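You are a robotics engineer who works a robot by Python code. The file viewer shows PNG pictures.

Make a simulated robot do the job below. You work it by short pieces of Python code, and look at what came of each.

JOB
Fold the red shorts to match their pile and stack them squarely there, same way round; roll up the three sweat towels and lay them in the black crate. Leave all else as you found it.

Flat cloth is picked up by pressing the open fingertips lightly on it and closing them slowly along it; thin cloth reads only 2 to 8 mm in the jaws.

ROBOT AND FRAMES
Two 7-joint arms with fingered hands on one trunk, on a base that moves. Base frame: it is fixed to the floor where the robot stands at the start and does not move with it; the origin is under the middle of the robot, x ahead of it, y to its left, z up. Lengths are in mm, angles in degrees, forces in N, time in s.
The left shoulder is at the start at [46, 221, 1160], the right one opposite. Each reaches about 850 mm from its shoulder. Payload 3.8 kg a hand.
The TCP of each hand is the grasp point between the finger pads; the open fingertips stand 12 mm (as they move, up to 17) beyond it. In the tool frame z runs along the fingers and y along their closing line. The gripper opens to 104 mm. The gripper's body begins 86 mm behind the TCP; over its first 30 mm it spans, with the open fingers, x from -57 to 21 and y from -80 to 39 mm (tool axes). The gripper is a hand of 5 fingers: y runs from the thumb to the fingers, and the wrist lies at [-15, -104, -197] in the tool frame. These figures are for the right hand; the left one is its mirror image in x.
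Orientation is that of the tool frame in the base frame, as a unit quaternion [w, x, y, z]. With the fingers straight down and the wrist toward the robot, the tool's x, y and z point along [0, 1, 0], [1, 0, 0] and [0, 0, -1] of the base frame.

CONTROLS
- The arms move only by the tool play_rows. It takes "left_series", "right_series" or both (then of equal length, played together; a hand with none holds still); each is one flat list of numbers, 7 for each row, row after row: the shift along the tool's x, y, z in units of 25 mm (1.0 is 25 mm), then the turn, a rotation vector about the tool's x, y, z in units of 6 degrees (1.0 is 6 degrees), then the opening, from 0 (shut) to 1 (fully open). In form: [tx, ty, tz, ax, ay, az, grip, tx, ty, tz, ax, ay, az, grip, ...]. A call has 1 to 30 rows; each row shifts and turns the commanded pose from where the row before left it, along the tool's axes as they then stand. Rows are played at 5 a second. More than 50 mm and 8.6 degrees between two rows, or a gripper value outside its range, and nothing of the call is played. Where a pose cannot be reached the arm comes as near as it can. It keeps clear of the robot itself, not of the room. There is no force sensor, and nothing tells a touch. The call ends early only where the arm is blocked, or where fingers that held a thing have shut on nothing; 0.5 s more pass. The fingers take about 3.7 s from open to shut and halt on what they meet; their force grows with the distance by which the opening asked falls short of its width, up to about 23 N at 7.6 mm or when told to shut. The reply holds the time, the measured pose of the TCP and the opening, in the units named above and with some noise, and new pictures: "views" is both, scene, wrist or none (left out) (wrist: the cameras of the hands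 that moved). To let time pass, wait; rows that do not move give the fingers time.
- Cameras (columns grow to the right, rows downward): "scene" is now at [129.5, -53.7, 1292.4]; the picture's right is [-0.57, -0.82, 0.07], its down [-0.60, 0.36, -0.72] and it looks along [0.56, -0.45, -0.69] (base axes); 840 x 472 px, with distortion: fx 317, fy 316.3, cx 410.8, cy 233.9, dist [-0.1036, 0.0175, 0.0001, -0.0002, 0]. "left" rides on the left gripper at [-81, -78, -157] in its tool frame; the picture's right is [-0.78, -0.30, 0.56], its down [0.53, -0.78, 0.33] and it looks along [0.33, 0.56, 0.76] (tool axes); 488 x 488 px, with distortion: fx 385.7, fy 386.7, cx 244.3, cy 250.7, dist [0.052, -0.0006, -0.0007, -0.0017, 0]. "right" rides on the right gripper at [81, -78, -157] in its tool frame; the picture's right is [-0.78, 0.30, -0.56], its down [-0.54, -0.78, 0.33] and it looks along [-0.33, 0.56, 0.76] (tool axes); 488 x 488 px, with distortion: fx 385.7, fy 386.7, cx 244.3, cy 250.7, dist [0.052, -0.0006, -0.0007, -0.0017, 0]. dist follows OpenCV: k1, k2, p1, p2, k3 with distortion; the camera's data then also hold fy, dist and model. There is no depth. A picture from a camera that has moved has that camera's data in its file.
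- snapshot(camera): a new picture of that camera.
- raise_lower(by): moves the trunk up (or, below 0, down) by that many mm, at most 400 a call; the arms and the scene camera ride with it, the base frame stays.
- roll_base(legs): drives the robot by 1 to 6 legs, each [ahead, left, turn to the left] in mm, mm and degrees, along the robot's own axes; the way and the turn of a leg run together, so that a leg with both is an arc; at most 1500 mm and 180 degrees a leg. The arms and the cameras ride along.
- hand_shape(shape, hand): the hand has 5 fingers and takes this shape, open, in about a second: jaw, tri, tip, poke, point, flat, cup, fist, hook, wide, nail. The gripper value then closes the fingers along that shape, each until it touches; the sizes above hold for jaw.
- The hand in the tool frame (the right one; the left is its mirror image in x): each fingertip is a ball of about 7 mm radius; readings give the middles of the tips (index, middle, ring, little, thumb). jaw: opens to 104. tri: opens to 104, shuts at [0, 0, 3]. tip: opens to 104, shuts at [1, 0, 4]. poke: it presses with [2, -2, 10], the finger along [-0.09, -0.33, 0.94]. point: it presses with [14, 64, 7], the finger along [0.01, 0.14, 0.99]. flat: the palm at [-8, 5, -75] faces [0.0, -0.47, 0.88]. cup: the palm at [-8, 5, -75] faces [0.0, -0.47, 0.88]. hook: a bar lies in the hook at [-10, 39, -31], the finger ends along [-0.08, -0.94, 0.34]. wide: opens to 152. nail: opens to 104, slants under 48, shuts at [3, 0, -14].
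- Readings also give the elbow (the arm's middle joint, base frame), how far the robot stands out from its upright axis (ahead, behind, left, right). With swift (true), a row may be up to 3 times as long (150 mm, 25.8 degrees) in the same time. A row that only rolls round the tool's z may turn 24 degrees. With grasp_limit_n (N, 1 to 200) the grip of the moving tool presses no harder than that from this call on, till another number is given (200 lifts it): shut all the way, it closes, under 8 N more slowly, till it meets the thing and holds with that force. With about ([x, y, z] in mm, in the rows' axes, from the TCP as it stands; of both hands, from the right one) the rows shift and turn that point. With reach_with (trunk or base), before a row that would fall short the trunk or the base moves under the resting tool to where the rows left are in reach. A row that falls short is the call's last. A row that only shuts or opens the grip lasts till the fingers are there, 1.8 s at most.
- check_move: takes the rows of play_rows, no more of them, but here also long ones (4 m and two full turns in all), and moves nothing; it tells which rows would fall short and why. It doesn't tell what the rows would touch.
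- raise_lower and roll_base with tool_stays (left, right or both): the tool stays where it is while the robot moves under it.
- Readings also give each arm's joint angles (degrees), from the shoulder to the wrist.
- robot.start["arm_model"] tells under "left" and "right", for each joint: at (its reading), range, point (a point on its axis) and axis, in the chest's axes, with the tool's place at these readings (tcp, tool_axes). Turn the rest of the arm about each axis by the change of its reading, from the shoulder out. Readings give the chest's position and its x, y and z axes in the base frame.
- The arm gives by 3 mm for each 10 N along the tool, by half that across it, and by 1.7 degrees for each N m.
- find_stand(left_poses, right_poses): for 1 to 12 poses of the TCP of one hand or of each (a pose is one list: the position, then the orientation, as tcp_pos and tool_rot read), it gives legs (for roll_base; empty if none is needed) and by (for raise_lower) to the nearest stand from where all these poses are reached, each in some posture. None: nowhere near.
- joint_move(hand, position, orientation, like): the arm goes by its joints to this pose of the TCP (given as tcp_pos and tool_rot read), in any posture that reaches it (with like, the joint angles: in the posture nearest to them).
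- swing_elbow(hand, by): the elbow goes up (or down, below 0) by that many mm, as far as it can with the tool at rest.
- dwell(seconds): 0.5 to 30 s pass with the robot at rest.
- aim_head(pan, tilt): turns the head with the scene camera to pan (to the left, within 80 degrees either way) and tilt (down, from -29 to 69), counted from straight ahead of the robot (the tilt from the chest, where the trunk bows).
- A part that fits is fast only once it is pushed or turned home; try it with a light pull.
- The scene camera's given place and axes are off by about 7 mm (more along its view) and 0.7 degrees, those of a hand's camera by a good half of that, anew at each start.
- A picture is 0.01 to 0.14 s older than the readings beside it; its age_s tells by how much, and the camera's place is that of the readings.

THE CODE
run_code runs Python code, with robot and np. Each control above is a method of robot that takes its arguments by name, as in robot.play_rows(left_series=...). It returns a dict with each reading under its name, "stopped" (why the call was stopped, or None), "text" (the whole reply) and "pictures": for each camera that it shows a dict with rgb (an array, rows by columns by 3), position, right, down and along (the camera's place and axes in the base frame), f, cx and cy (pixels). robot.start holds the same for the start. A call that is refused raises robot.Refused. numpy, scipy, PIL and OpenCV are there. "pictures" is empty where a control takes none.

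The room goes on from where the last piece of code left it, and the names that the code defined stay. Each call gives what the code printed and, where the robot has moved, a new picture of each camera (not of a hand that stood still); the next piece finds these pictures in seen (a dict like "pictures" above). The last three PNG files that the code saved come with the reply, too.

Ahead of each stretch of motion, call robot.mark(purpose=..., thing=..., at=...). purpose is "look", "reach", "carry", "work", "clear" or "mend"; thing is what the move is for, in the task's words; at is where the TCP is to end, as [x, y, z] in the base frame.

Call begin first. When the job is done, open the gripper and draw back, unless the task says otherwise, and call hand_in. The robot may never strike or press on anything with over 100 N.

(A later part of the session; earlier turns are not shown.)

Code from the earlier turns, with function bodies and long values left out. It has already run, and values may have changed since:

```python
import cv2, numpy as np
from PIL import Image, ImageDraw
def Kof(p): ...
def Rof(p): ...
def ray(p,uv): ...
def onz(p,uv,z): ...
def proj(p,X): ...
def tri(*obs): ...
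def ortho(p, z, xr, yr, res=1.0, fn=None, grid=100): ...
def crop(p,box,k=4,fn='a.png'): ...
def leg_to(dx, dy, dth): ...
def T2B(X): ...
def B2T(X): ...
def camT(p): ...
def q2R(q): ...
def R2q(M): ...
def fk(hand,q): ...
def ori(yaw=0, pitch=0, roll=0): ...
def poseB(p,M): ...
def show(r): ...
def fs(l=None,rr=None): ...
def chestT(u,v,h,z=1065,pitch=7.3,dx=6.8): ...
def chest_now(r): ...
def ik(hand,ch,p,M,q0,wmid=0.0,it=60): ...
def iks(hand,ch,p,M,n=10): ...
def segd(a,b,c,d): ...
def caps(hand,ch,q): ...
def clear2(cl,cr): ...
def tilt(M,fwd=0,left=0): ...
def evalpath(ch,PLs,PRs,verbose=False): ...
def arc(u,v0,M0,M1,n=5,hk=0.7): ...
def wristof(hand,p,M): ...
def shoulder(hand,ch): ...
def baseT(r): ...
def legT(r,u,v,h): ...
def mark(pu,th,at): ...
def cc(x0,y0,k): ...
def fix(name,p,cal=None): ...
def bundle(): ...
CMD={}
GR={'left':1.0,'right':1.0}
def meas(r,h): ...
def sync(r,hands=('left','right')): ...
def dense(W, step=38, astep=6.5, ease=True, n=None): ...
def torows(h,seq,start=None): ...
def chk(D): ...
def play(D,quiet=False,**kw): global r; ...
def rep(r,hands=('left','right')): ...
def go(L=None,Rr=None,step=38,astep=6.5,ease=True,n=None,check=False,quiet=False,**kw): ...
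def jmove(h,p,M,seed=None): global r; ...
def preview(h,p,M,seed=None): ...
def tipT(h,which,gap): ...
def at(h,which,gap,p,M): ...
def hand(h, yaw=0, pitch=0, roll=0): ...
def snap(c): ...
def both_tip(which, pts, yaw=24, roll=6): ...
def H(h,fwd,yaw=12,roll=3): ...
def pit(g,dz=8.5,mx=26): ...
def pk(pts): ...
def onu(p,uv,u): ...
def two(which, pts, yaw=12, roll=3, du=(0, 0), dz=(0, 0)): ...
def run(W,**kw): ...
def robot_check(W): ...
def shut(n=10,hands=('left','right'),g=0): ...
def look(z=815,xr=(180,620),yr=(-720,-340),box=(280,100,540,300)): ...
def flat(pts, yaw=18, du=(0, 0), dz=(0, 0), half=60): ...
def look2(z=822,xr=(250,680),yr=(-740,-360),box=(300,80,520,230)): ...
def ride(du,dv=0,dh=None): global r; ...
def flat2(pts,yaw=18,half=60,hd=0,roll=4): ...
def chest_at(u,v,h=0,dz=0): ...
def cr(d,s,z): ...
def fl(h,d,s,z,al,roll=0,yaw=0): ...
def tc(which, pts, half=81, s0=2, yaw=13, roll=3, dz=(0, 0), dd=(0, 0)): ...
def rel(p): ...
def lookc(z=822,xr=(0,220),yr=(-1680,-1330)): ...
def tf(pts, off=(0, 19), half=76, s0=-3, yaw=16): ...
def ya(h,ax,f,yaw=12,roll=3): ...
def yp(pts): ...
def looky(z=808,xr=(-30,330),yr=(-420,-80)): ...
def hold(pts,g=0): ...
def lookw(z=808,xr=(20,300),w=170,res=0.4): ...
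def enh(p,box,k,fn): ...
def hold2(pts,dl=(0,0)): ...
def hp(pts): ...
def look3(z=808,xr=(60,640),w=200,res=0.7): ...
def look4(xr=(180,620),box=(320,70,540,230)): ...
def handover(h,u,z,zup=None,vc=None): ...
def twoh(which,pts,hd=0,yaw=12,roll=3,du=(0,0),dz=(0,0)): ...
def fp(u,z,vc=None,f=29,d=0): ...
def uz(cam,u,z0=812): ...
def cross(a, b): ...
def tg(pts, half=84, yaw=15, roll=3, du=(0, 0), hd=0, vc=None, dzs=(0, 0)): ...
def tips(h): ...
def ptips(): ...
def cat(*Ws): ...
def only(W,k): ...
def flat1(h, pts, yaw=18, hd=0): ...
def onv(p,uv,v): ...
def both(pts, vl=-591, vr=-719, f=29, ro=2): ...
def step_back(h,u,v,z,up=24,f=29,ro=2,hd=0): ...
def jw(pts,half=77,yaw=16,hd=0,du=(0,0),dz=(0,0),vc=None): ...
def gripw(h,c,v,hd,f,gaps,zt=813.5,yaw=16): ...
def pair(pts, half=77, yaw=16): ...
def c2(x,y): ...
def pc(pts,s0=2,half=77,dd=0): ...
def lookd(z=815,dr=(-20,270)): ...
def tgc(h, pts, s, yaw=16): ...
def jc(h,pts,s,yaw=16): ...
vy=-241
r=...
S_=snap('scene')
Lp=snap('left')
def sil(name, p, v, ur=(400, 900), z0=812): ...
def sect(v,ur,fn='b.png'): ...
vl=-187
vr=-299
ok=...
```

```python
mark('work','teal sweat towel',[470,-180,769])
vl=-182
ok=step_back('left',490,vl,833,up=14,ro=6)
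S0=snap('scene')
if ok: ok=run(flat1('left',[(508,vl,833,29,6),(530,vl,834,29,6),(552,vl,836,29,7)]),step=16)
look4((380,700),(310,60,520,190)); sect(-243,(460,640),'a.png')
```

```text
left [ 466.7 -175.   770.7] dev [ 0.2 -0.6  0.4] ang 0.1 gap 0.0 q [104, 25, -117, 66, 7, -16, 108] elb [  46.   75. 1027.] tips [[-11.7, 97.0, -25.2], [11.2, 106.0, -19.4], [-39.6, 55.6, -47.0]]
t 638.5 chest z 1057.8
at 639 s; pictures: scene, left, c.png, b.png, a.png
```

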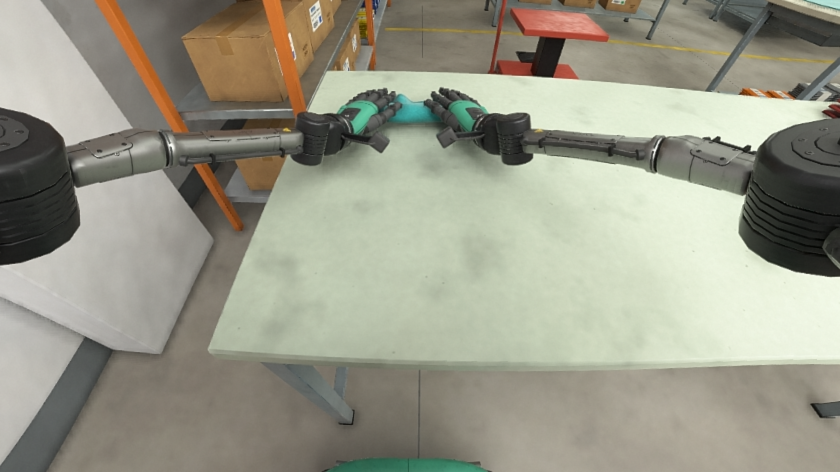

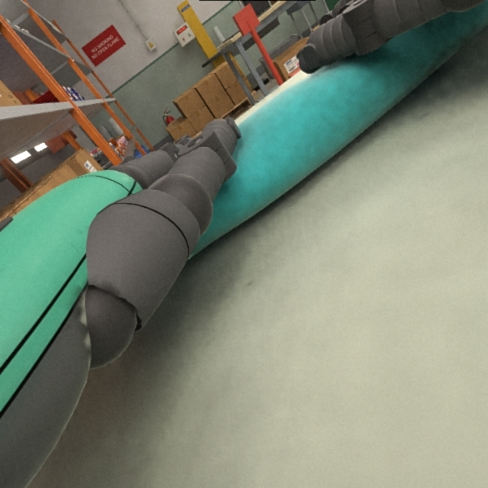

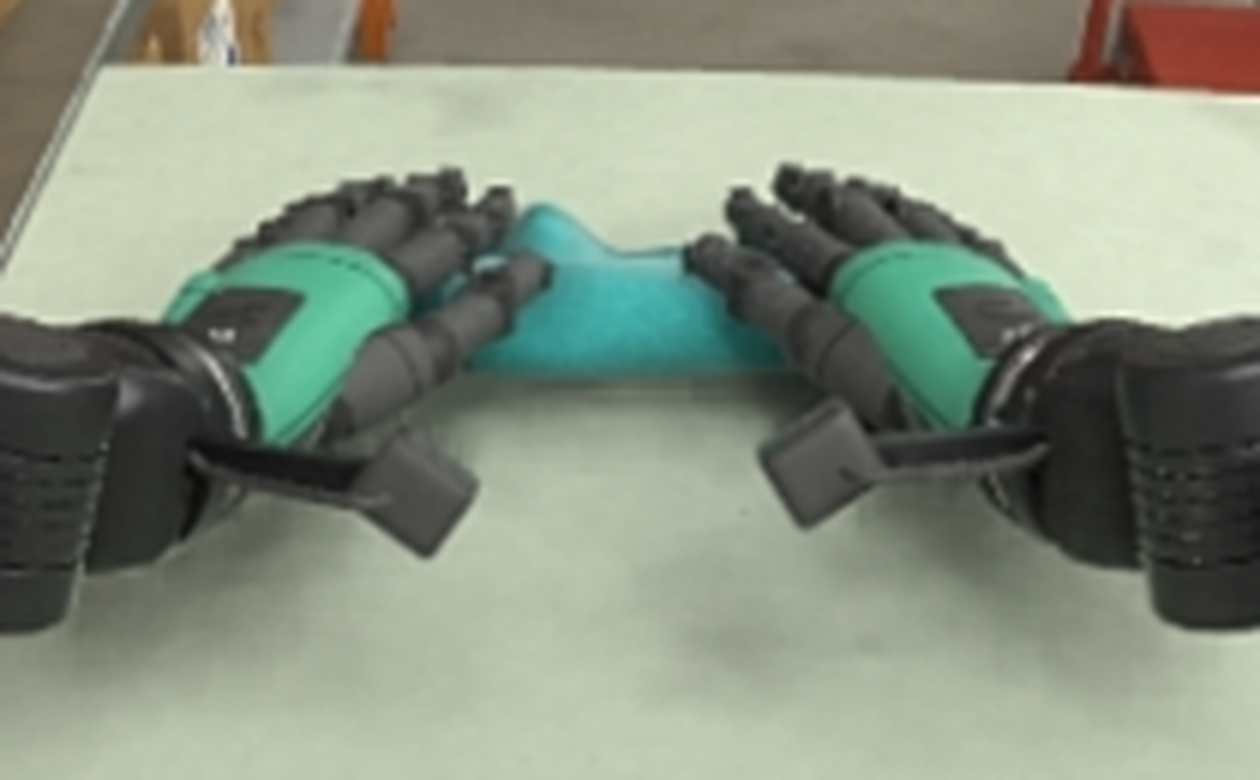

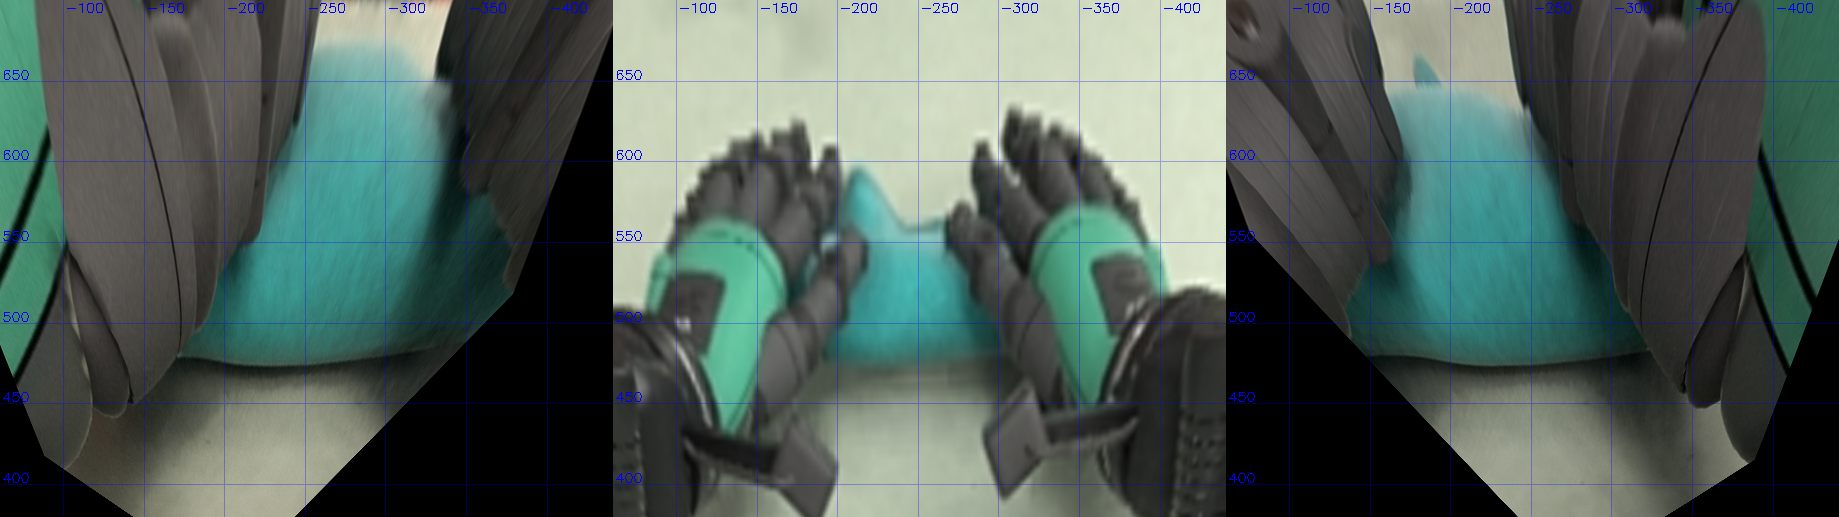

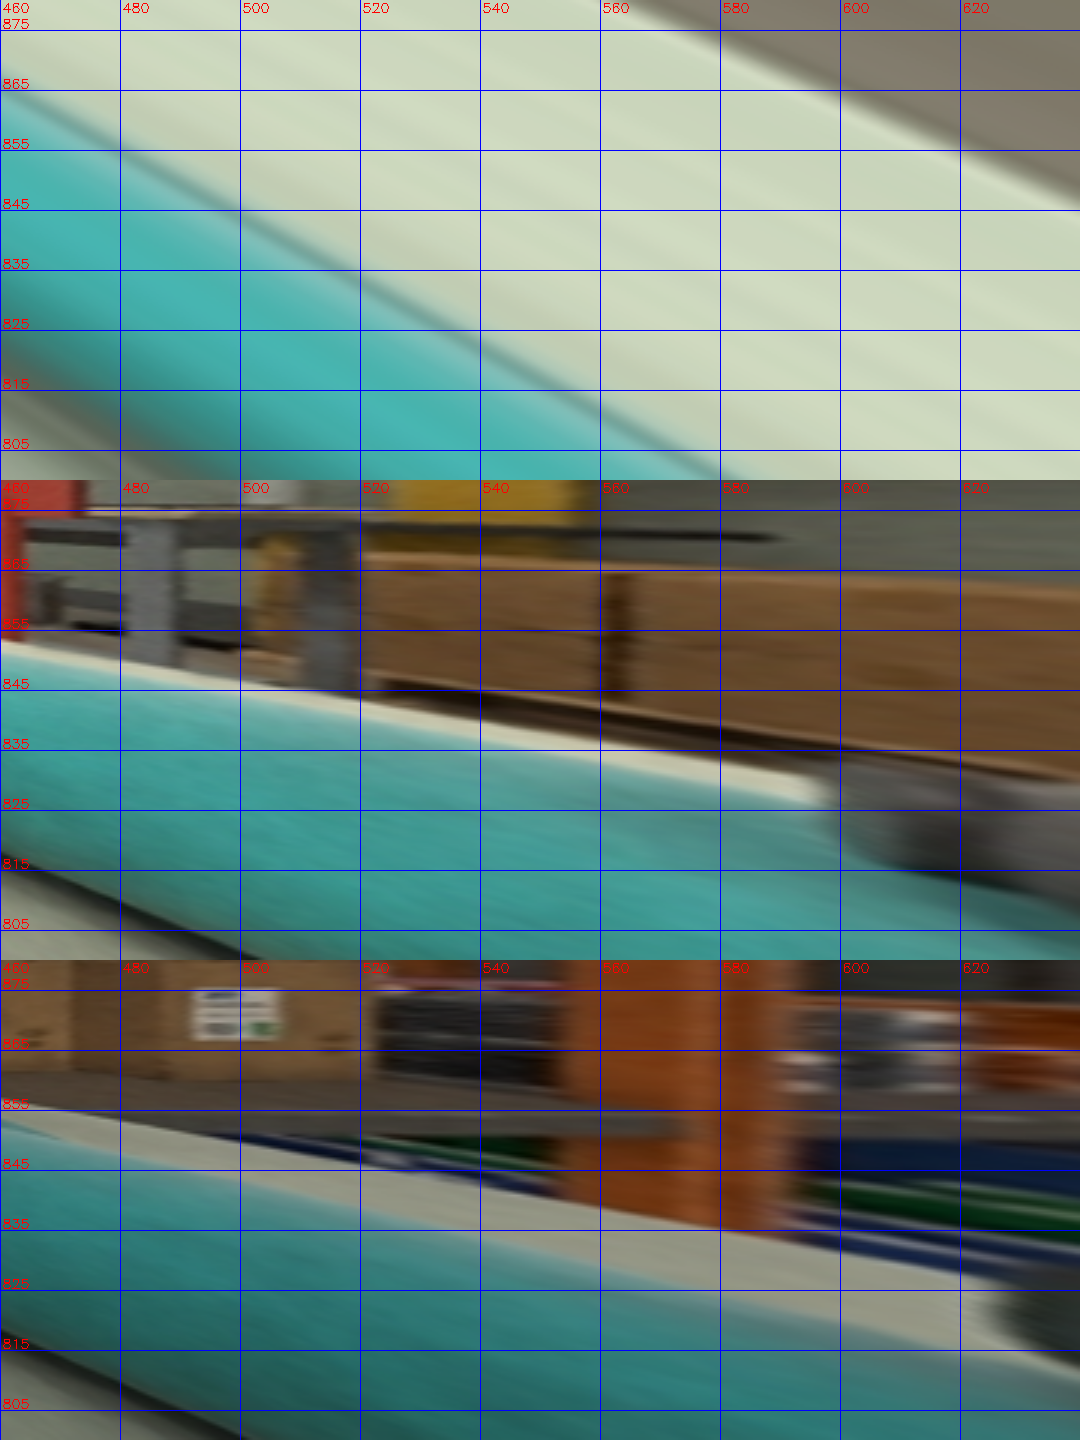

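```python
vy=-243
mark('reach','teal sweat towel',[478,vy,888])
pL,ML=CMD['left']; pR,MR=CMD['right']
E=jw([(478,888,28,104)],half=80)
ok=run(dict(L=[(pL+[0,0,30],ML,104),E['L'][0]],Rr=[(pR+[0,0,30],MR,104),E['Rr'][0]]),quiet=True)
if ok:
    r=robot.hand_shape(shape='jaw',hand='left'); r=robot.hand_shape(shape='jaw',hand='right'); GR['left']=GR['right']=1.0
rep(r,['left','right']); ptips()
look4((380,660),(310,50,520,180))
```

```text
left [ 478.8 -163.2  887.6] dev [ 0.8 -0.2 -0.4] ang 0.2 gap 101.9 q [126, 20, -131, 72, 44, -22, 82] elb [  42.   56. 1130.] tips [[-5.6, 58.8, 2.7], [10.9, 58.9, 3.7], [0.2, -58.7, 2.4]]
right [ 478.6 -322.7  887.1] dev [ 0.6  0.3 -0.9] ang 0.4 gap 99.7 q [126, 22, -129, 73, 43, -24, 81] elb [  48. -553. 1126.] tips [[6.5, 58.5, 2.0], [-10.9, 60.7, 4.1], [8.7, -52.9, 4.3]]
t 642.6 chest z 1056.5
left thumb [ 430.2 -146.9  858.8] index [ 528.3 -185.   911.5] mid [ 533.3 -169.2  912. ]
right thumb [ 433.4 -329.   858.6] index [ 527.2 -300.   911.3] mid [ 534.8 -315.9  911.9]
at 643 s; pictures: scene, right, left, c.png, a.png, b.png
```

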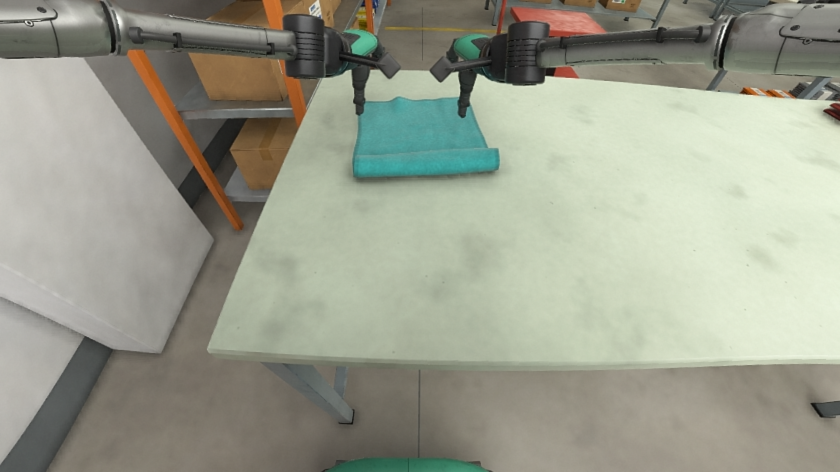

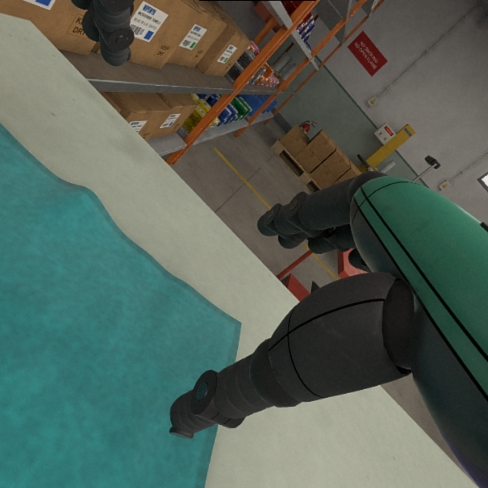

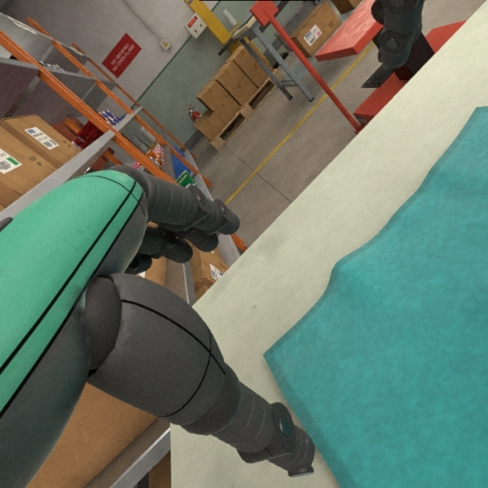

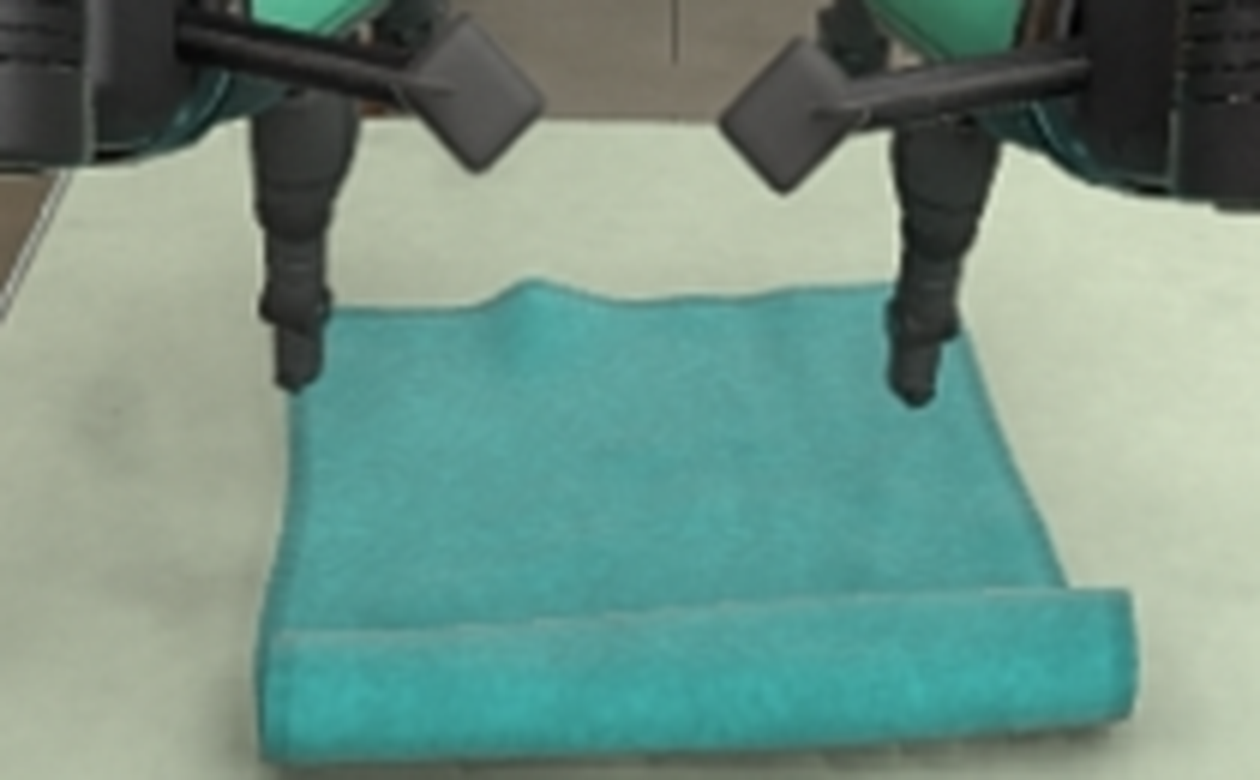

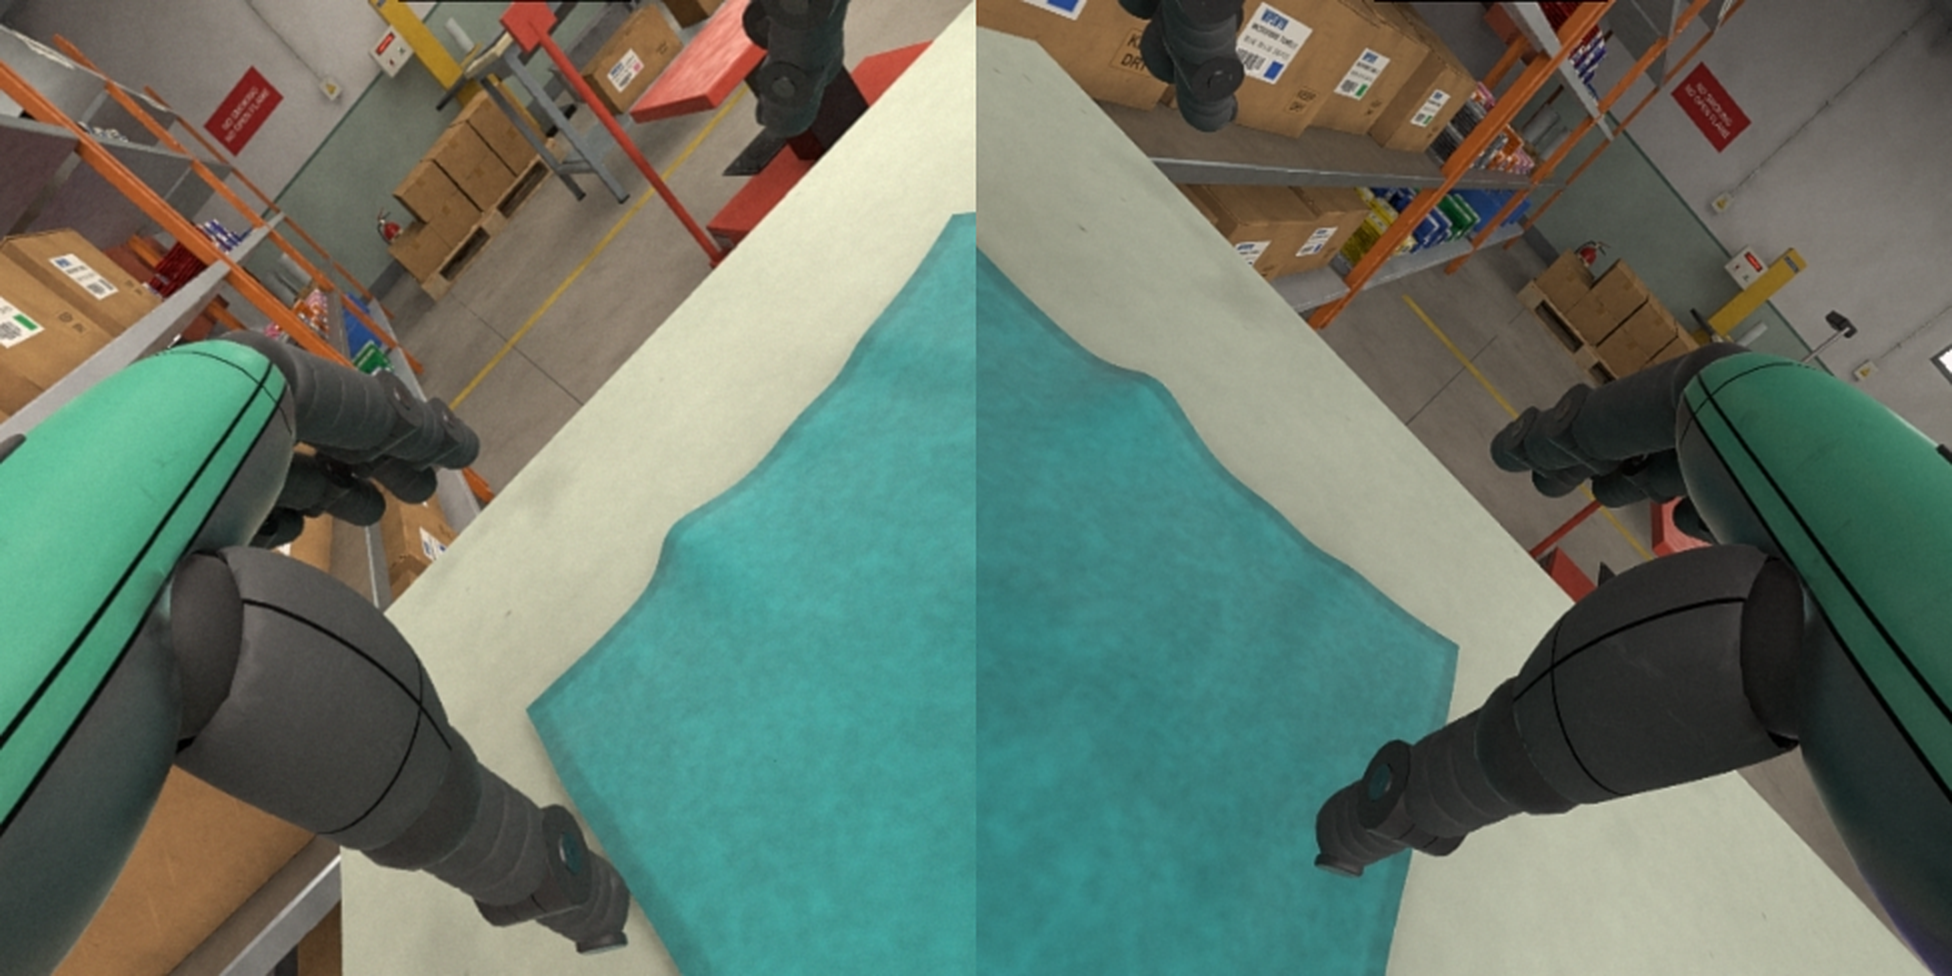

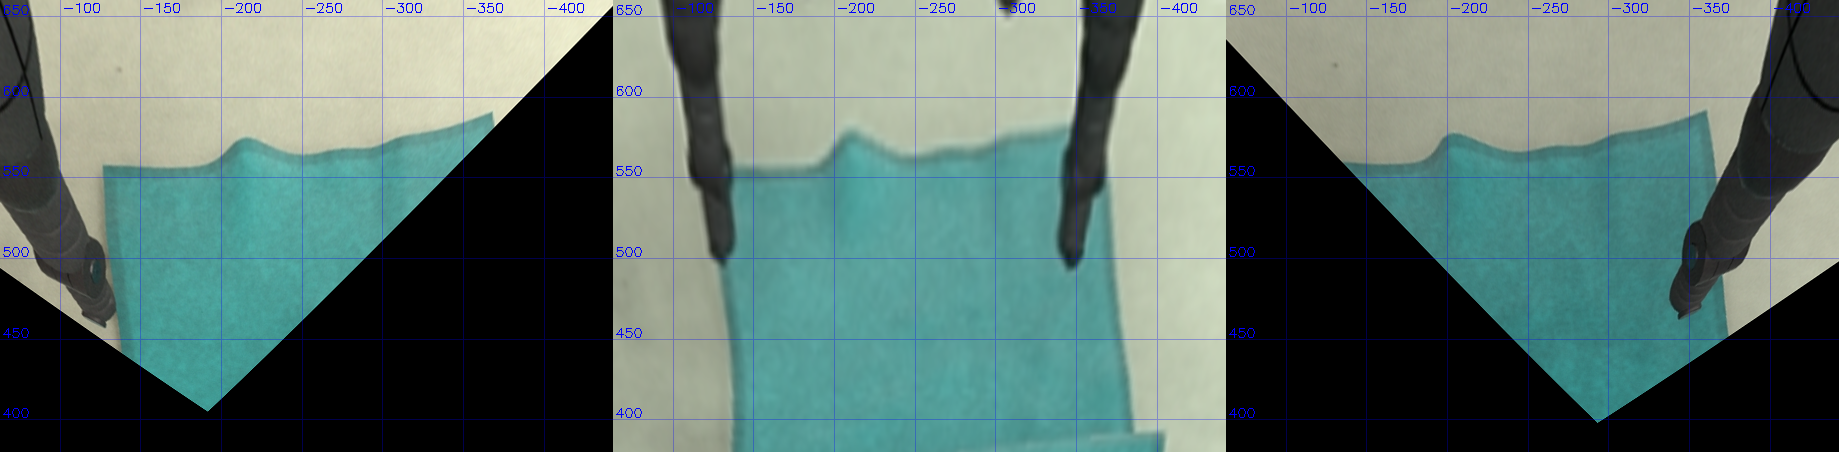

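```python
S_=snap('scene')
ortho(fix('scene',S_),808,(260,620),(-450,-80),0.35,'b.png',50)
crop(S_,(340,130,520,195),9,'c.png')
import itertools
def feas(W):
    D=dense({k:v for k,v in (('left',W.get('L')),('right',W.get('Rr'))) if v})
    N=len(next(iter(D.values()))); idx=np.unique(np.round(np.linspace(0,N-1,min(N,30))).astype(int))
    return robot.check_move(**{h+'_series':torows(h,[D[h][i] for i in idx]) for h in D})['text']
for u,f in ((200,-50),(200,-60),(200,-70),(150,-70),(260,-50),(170,30),(210,42)):
    print(u,f,feas(jw([(330,860,10,40),(u,840,f,24)],half=78,vc=-255))[:420].replace('\n',' '))
```

```text
200 -50 every row is in reach left fingertips at the last pose, as now bent (base frame): [[648.0, -329.0, 796.0], [643.0, -313.0, 791.0], [641.0, -297.0, 788.0], [648.0, -277.0, 799.0], [567.0, -322.0, 882.0]] right fingertips at the last pose, as now bent (base frame): [[691.0, -432.0, 796.0], [700.0, -444.0, 789.0], [714.0, -455.0, 785.0], [733.0, -467.0, 798.0], [638.0, -484.0, 878.0]]
200 -60 every row is in reach left fingertips at the last pose, as now bent (base frame): [[640.0, -332.0, 791.0], [634.0, -317.0, 786.0], [632.0, -300.0, 782.0], [641.0, -280.0, 791.0], [574.0, -319.0, 888.0]] right fingertips at the last pose, as now bent (base frame): [[684.0, -435.0, 792.0], [692.0, -448.0, 784.0], [705.0, -459.0, 779.0], [726.0, -470.0, 790.0], [645.0, -481.0, 884.0]]
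200 -70 every row is in reach left fingertips at the last pose, as now bent (base frame): [[632.0, -336.0, 787.0], [625.0, -321.0, 782.0], [623.0, -304.0, 778.0], [632.0, -283.0, 784.0], [582.0, -315.0, 893.0]] right fingertips at the last pose, as now bent (base frame): [[676.0, -438.0, 788.0], [683.0, -452.0, 780.0], [695.0, -463.0, 774.0], [717.0, -474.0, 782.0], [652.0, -478.0, 889.0]]
150 -70 every row is in reach left fingertips at the last pose, as now bent (base frame): [[586.0, -355.0, 788.0], [580.0, -340.0, 783.0], [577.0, -323.0, 778.0], [587.0, -302.0, 784.0], [536.0, -334.0, 893.0]] right fingertips at the last pose, as now bent (base frame): [[630.0, -458.0, 788.0], [637.0, -472.0, 780.0], [649.0, -483.0, 774.0], [671.0, -494.0, 782.0], [606.0, -498.0, 889.0]]
260 -50 every row is in reach left fingertips at the last pose, as now bent (base frame): [[703.0, -305.0, 796.0], [698.0, -290.0, 791.0], [696.0, -273.0, 788.0], [703.0, -253.0, 800.0], [622.0, -298.0, 882.0]] right fingertips at the last pose, as now bent (base frame): [[746.0, -408.0, 796.0], [755.0, -420.0, 789.0], [769.0, -431.0, 785.0], [788.0, -443.0, 798.0], [693.0, -461.0, 878.0]]
170 30 right hand would fall short: row 18 (row 18: joint 4 at its end (1 is at the shoulder); short by 8.0 mm and 1.0 degrees; the last pose is in reach with the trunk moved by 50.0 mm; with reach_with the robot looks for a place from which the rows are in reach) left fingertips at the last pose, as now bent (base frame): [[634.0, -334.0, 865.0], [632.0, -317.0, 866.0], [630.0, -301.0, 870.0], [615.0, -290.0, 886.0], [530.
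210 42 every row is in reach left fingertips at the last pose, as now bent (base frame): [[665.0, -321.0, 875.0], [663.0, -304.0, 877.0], [659.0, -288.0, 882.0], [642.0, -279.0, 896.0], [573.0, -319.0, 801.0]] right fingertips at the last pose, as now bent (base frame): [[709.0, -424.0, 874.0], [722.0, -435.0, 877.0], [731.0, -448.0, 886.0], [726.0, -470.0, 898.0], [647.0, -481.0, 801.0]]
at 643 s; pictures: scene, b.png, c.png
```

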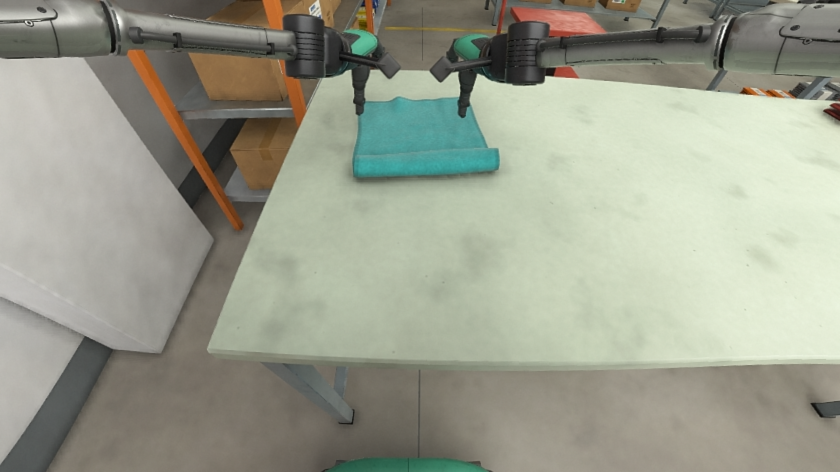

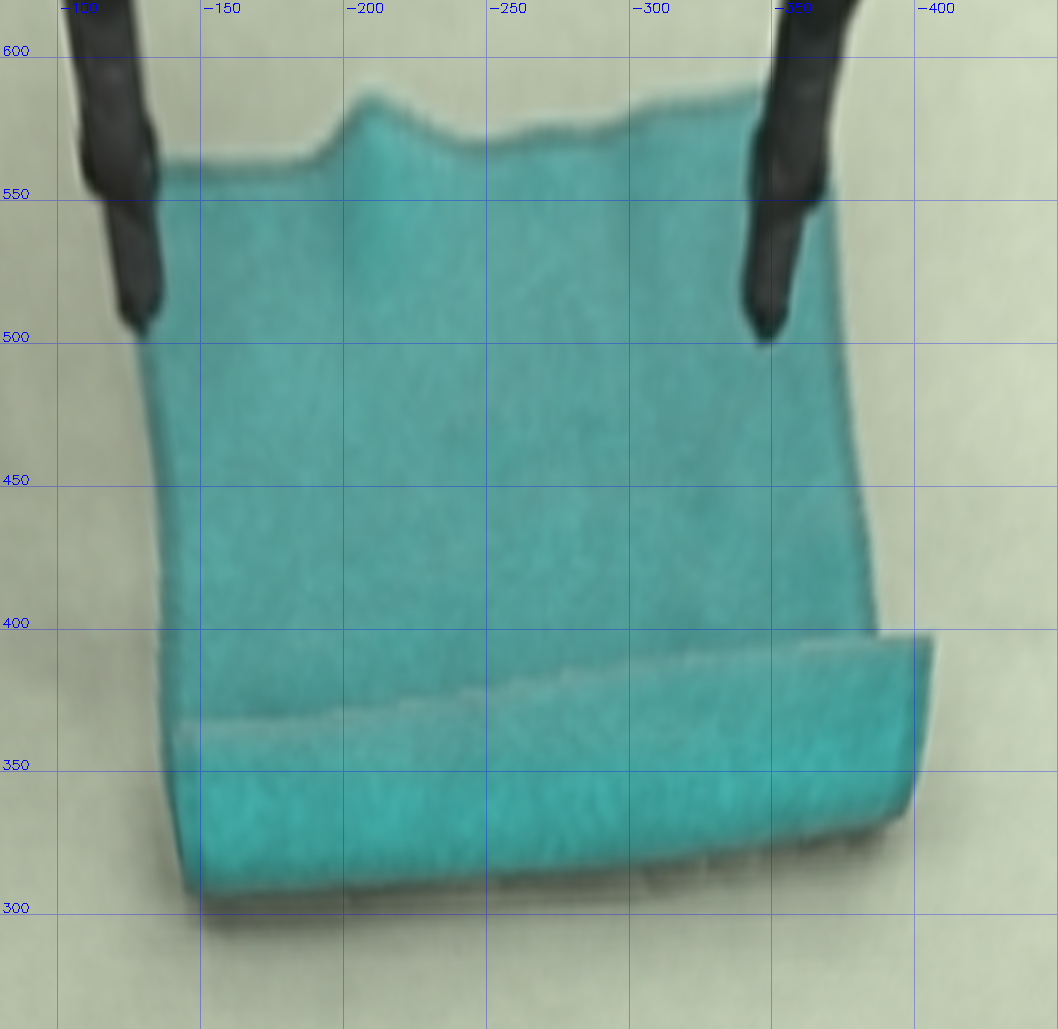

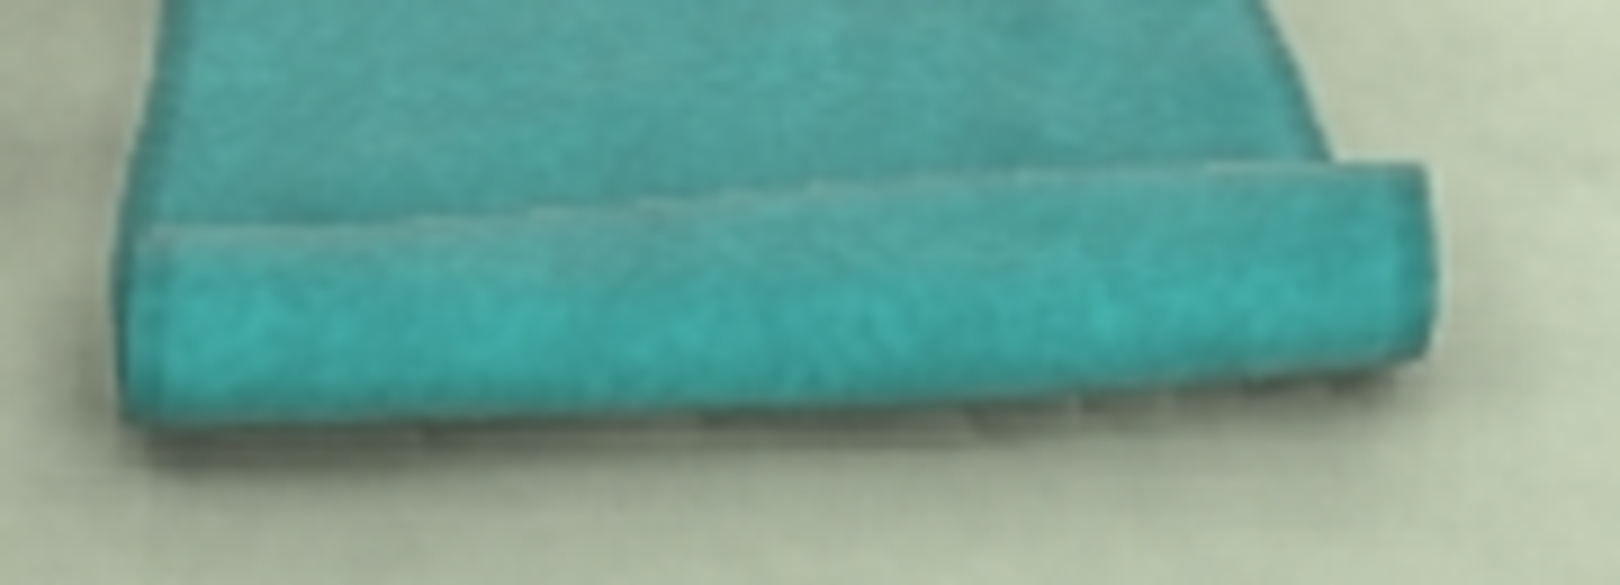

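```python
vy=-270; HD=6
mark('mend','teal sweat towel',[334,vy,858])
ok=run(jw([(400,884,20,88),(334,860,14,68)],half=76,hd=HD)); ptips()
look4((250,480),(310,100,540,230)); sect(-270,(280,420),'a.png')
```

```text
left [ 326.  -194.8  859.1] dev [-0.  -0.4 -0.9] ang 0.2 gap 68.8 q [130, 31, -122, 104, 51, -48, 84] elb [  16.  104. 1143.] tips [[-5.5, 40.3, 3.9], [11.3, 42.2, 3.4], [1.0, -40.2, 2.4]]
right [ 342.4 -346.1  858.7] dev [ 0.5 -0.5 -1.3] ang 0.2 gap 67.0 q [129, 42, -124, 102, 58, -34, 62] elb [  -1. -644. 1129.] tips [[6.1, 40.4, 4.1], [-11.1, 41.7, 3.5], [0.0, -40.5, 2.6]]
t 644.9 chest z 1058.6
left thumb [ 288.3 -186.9  847.4] index [ 364.5 -207.4  864.6] mid [ 369.2 -191.2  865.8]
right thumb [ 306.6 -360.9  846.6] index [ 377.3 -325.1  864.1] mid [ 384.9 -340.6  865.3]
at 645 s; pictures: scene, right, left, c.png, b.png, a.png
```

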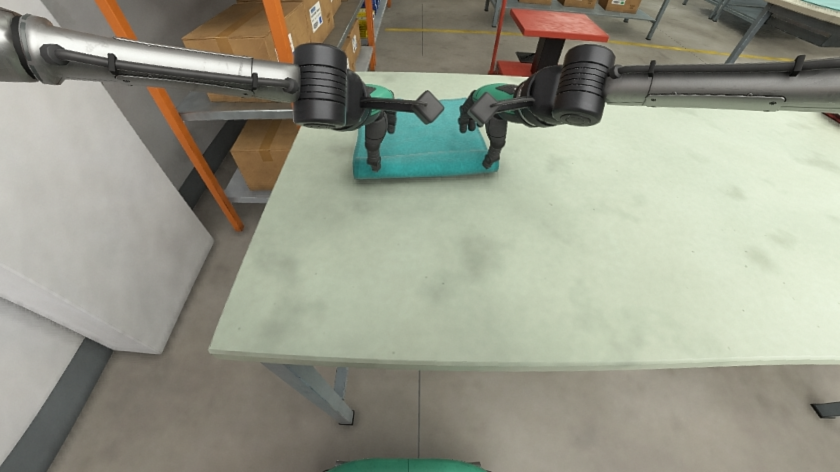

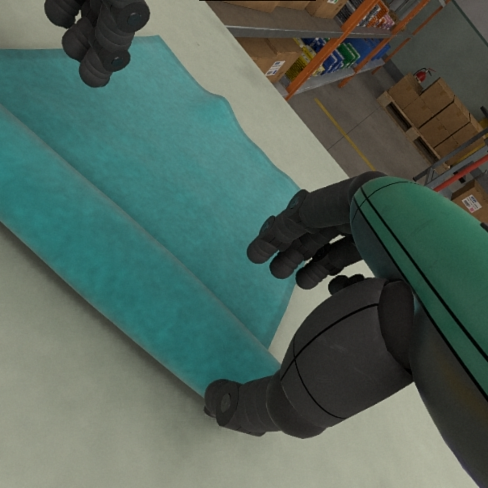

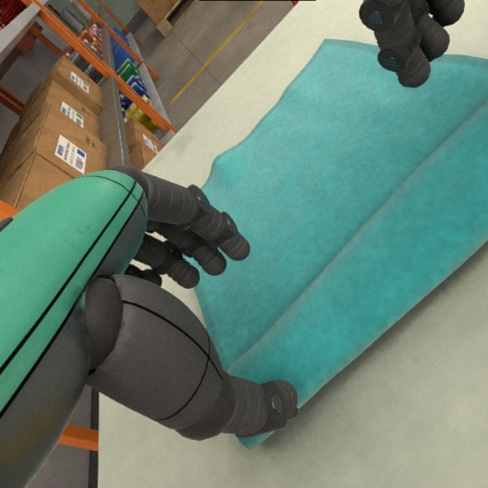

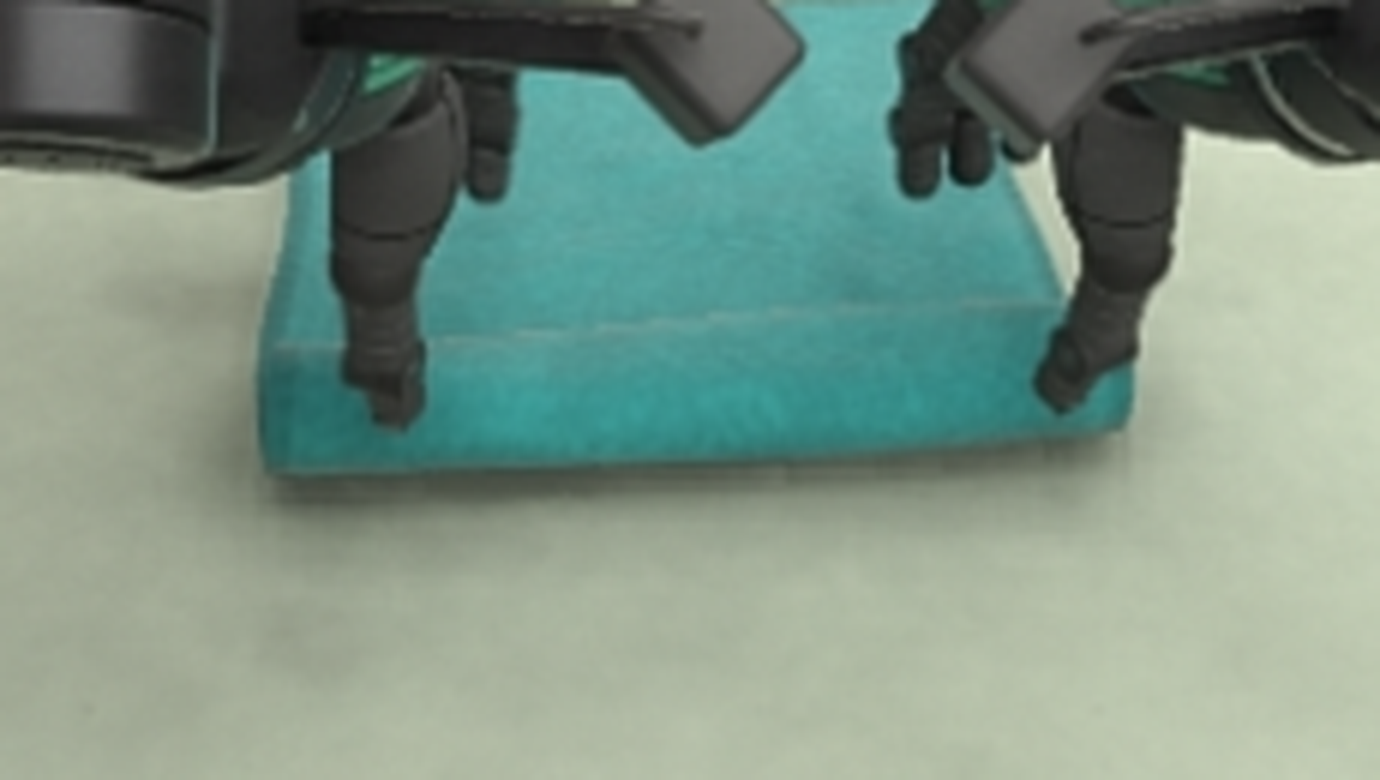

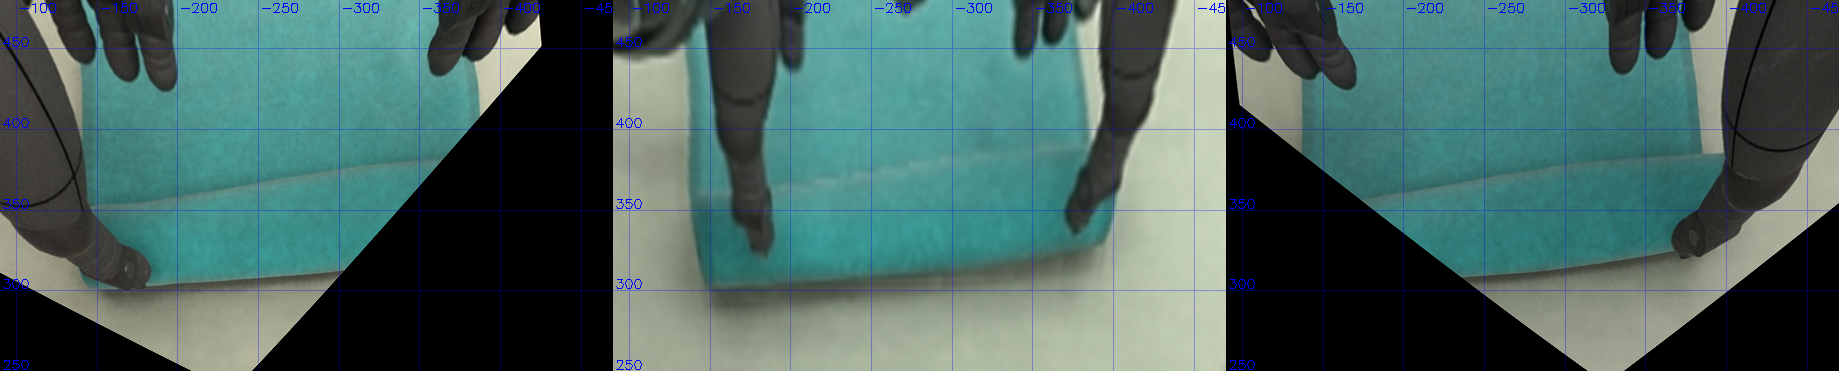

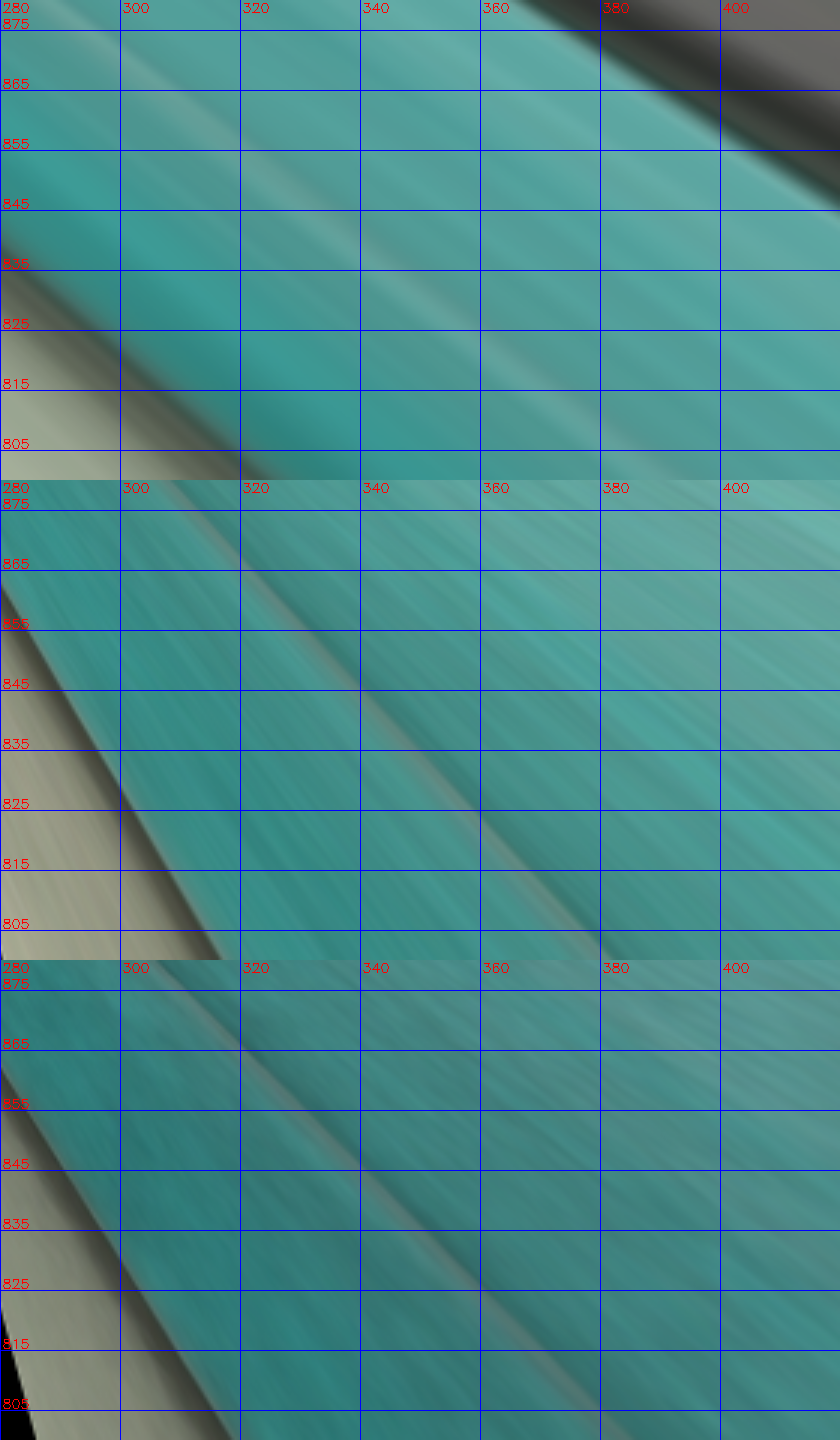

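```python
def tgr(pts,half=83,yaw=15,roll=3,dfa=(0,0),dta=(0,0),dzs=(-0.5,0)):
    # (origin u, origin v, heading, thumb a, thumb z, finger a, finger z), a along the heading
    L=[];Rr=[]
    for ou,ov,hd,ta,tz,fa,fz in pts:
        a=np.radians(hd); fw=np.array([np.cos(a),np.sin(a),0]); nv=np.array([-np.sin(a),np.cos(a),0])
        for h,lst,sg,i in (('left',L,1,0),('right',Rr,-1,1)):
            t=ta+dta[i]; d=fa+dfa[i]-t
            pit=np.degrees(np.arctan2(fz-tz,d)); g=min(104,np.hypot(d,fz-tz)/np.cos(np.radians(yaw))-14)
            lst.append(at(h,'thumb',g,np.array([ou,ov,tz+dzs[i]])+t*fw+sg*half*nv,ya(h,hd,pit,yaw,roll)))
    return dict(L=L,Rr=Rr)
mark('mend','teal sweat towel',[180,-255,828])
O=(307.5,-271,6.3)
ok=run(tgr([O+(-11,825,65,832),O+(-9,813,64,815.3),O+(5,814.5,64,815.2)],dfa=(-4,3)),step=18,astep=5); ptips()
S0=snap('scene')
if ok: ok=run(tgr([(290,-271.5,5.5,10,816,64,815),(230,-268,2.5,17,822,64,815),(170,-262,0.3,23,828,64,815),(135,-260,0,27,833,64,815.3)],dfa=(-4,3)),step=24,astep=5); ptips()
vy=-260
look4((90,450),(290,100,560,300))
```

```text
left [ 387.1 -180.5  810.5] dev [55.6 11.6 -6.9] ang 0.2 gap 27.4 q [126, 27, -123, 92, 73, -44, 69] elb [  87.   97. 1122.] tips [[-6.7, 17.0, 2.0], [10.4, 23.5, 4.1], [-0.8, -11.9, 1.3]]
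right [ 407.8 -328.5  812.8] dev [56.3 12.9 -5.1] ang 0.7 gap 49.7 q [125, 34, -123, 88, 86, -35, 40] elb [  82. -598. 1112.] tips [[6.2, 32.3, 3.8], [-10.9, 33.5, 4.9], [0.0, -32.0, 3.5]]
t 646.8 chest z 1056.5
left thumb [ 375.2 -179.5  809.1] index [ 402.8 -189.9  809.1] mid [ 411.9 -174.1  806.2]
right thumb [ 378.1 -340.1  808.6] index [ 435.6 -310.6  810. ] mid [ 443.  -326.   808.1]
left [ 235.9 -169.8  819.9] dev [55.9 12.1 -6.5] ang 0.3 gap 26.3 q [128, 37, -118, 104, 105, -60, 49] elb [  62.  141. 1125.] tips [[-6.2, 18.4, 4.1], [10.7, 20.2, 4.1], [0.0, -19.6, 2.9]]
right [ 239.6 -325.3  820.7] dev [56.3 12.  -6.3] ang 0.4 gap 31.7 q [132, 42, -122, 110, 100, -57, 50] elb [  50. -634. 1132.] tips [[6.1, 20.9, 3.6], [-11.2, 22.4, 3.0], [0.2, -22.6, 1.3]]
t 649.6 chest z 1056.5
left thumb [ 217.8 -164.8  826.3] index [ 248.3 -180.7  808.9] mid [ 253.3 -164.9  805.3]
right thumb [ 219.  -331.   828.4] index [ 255.2 -313.8  810.2] mid [ 260.6 -330.1  807.6]
at 650 s; pictures: scene, right, left, c.png, a.png, b.png
```

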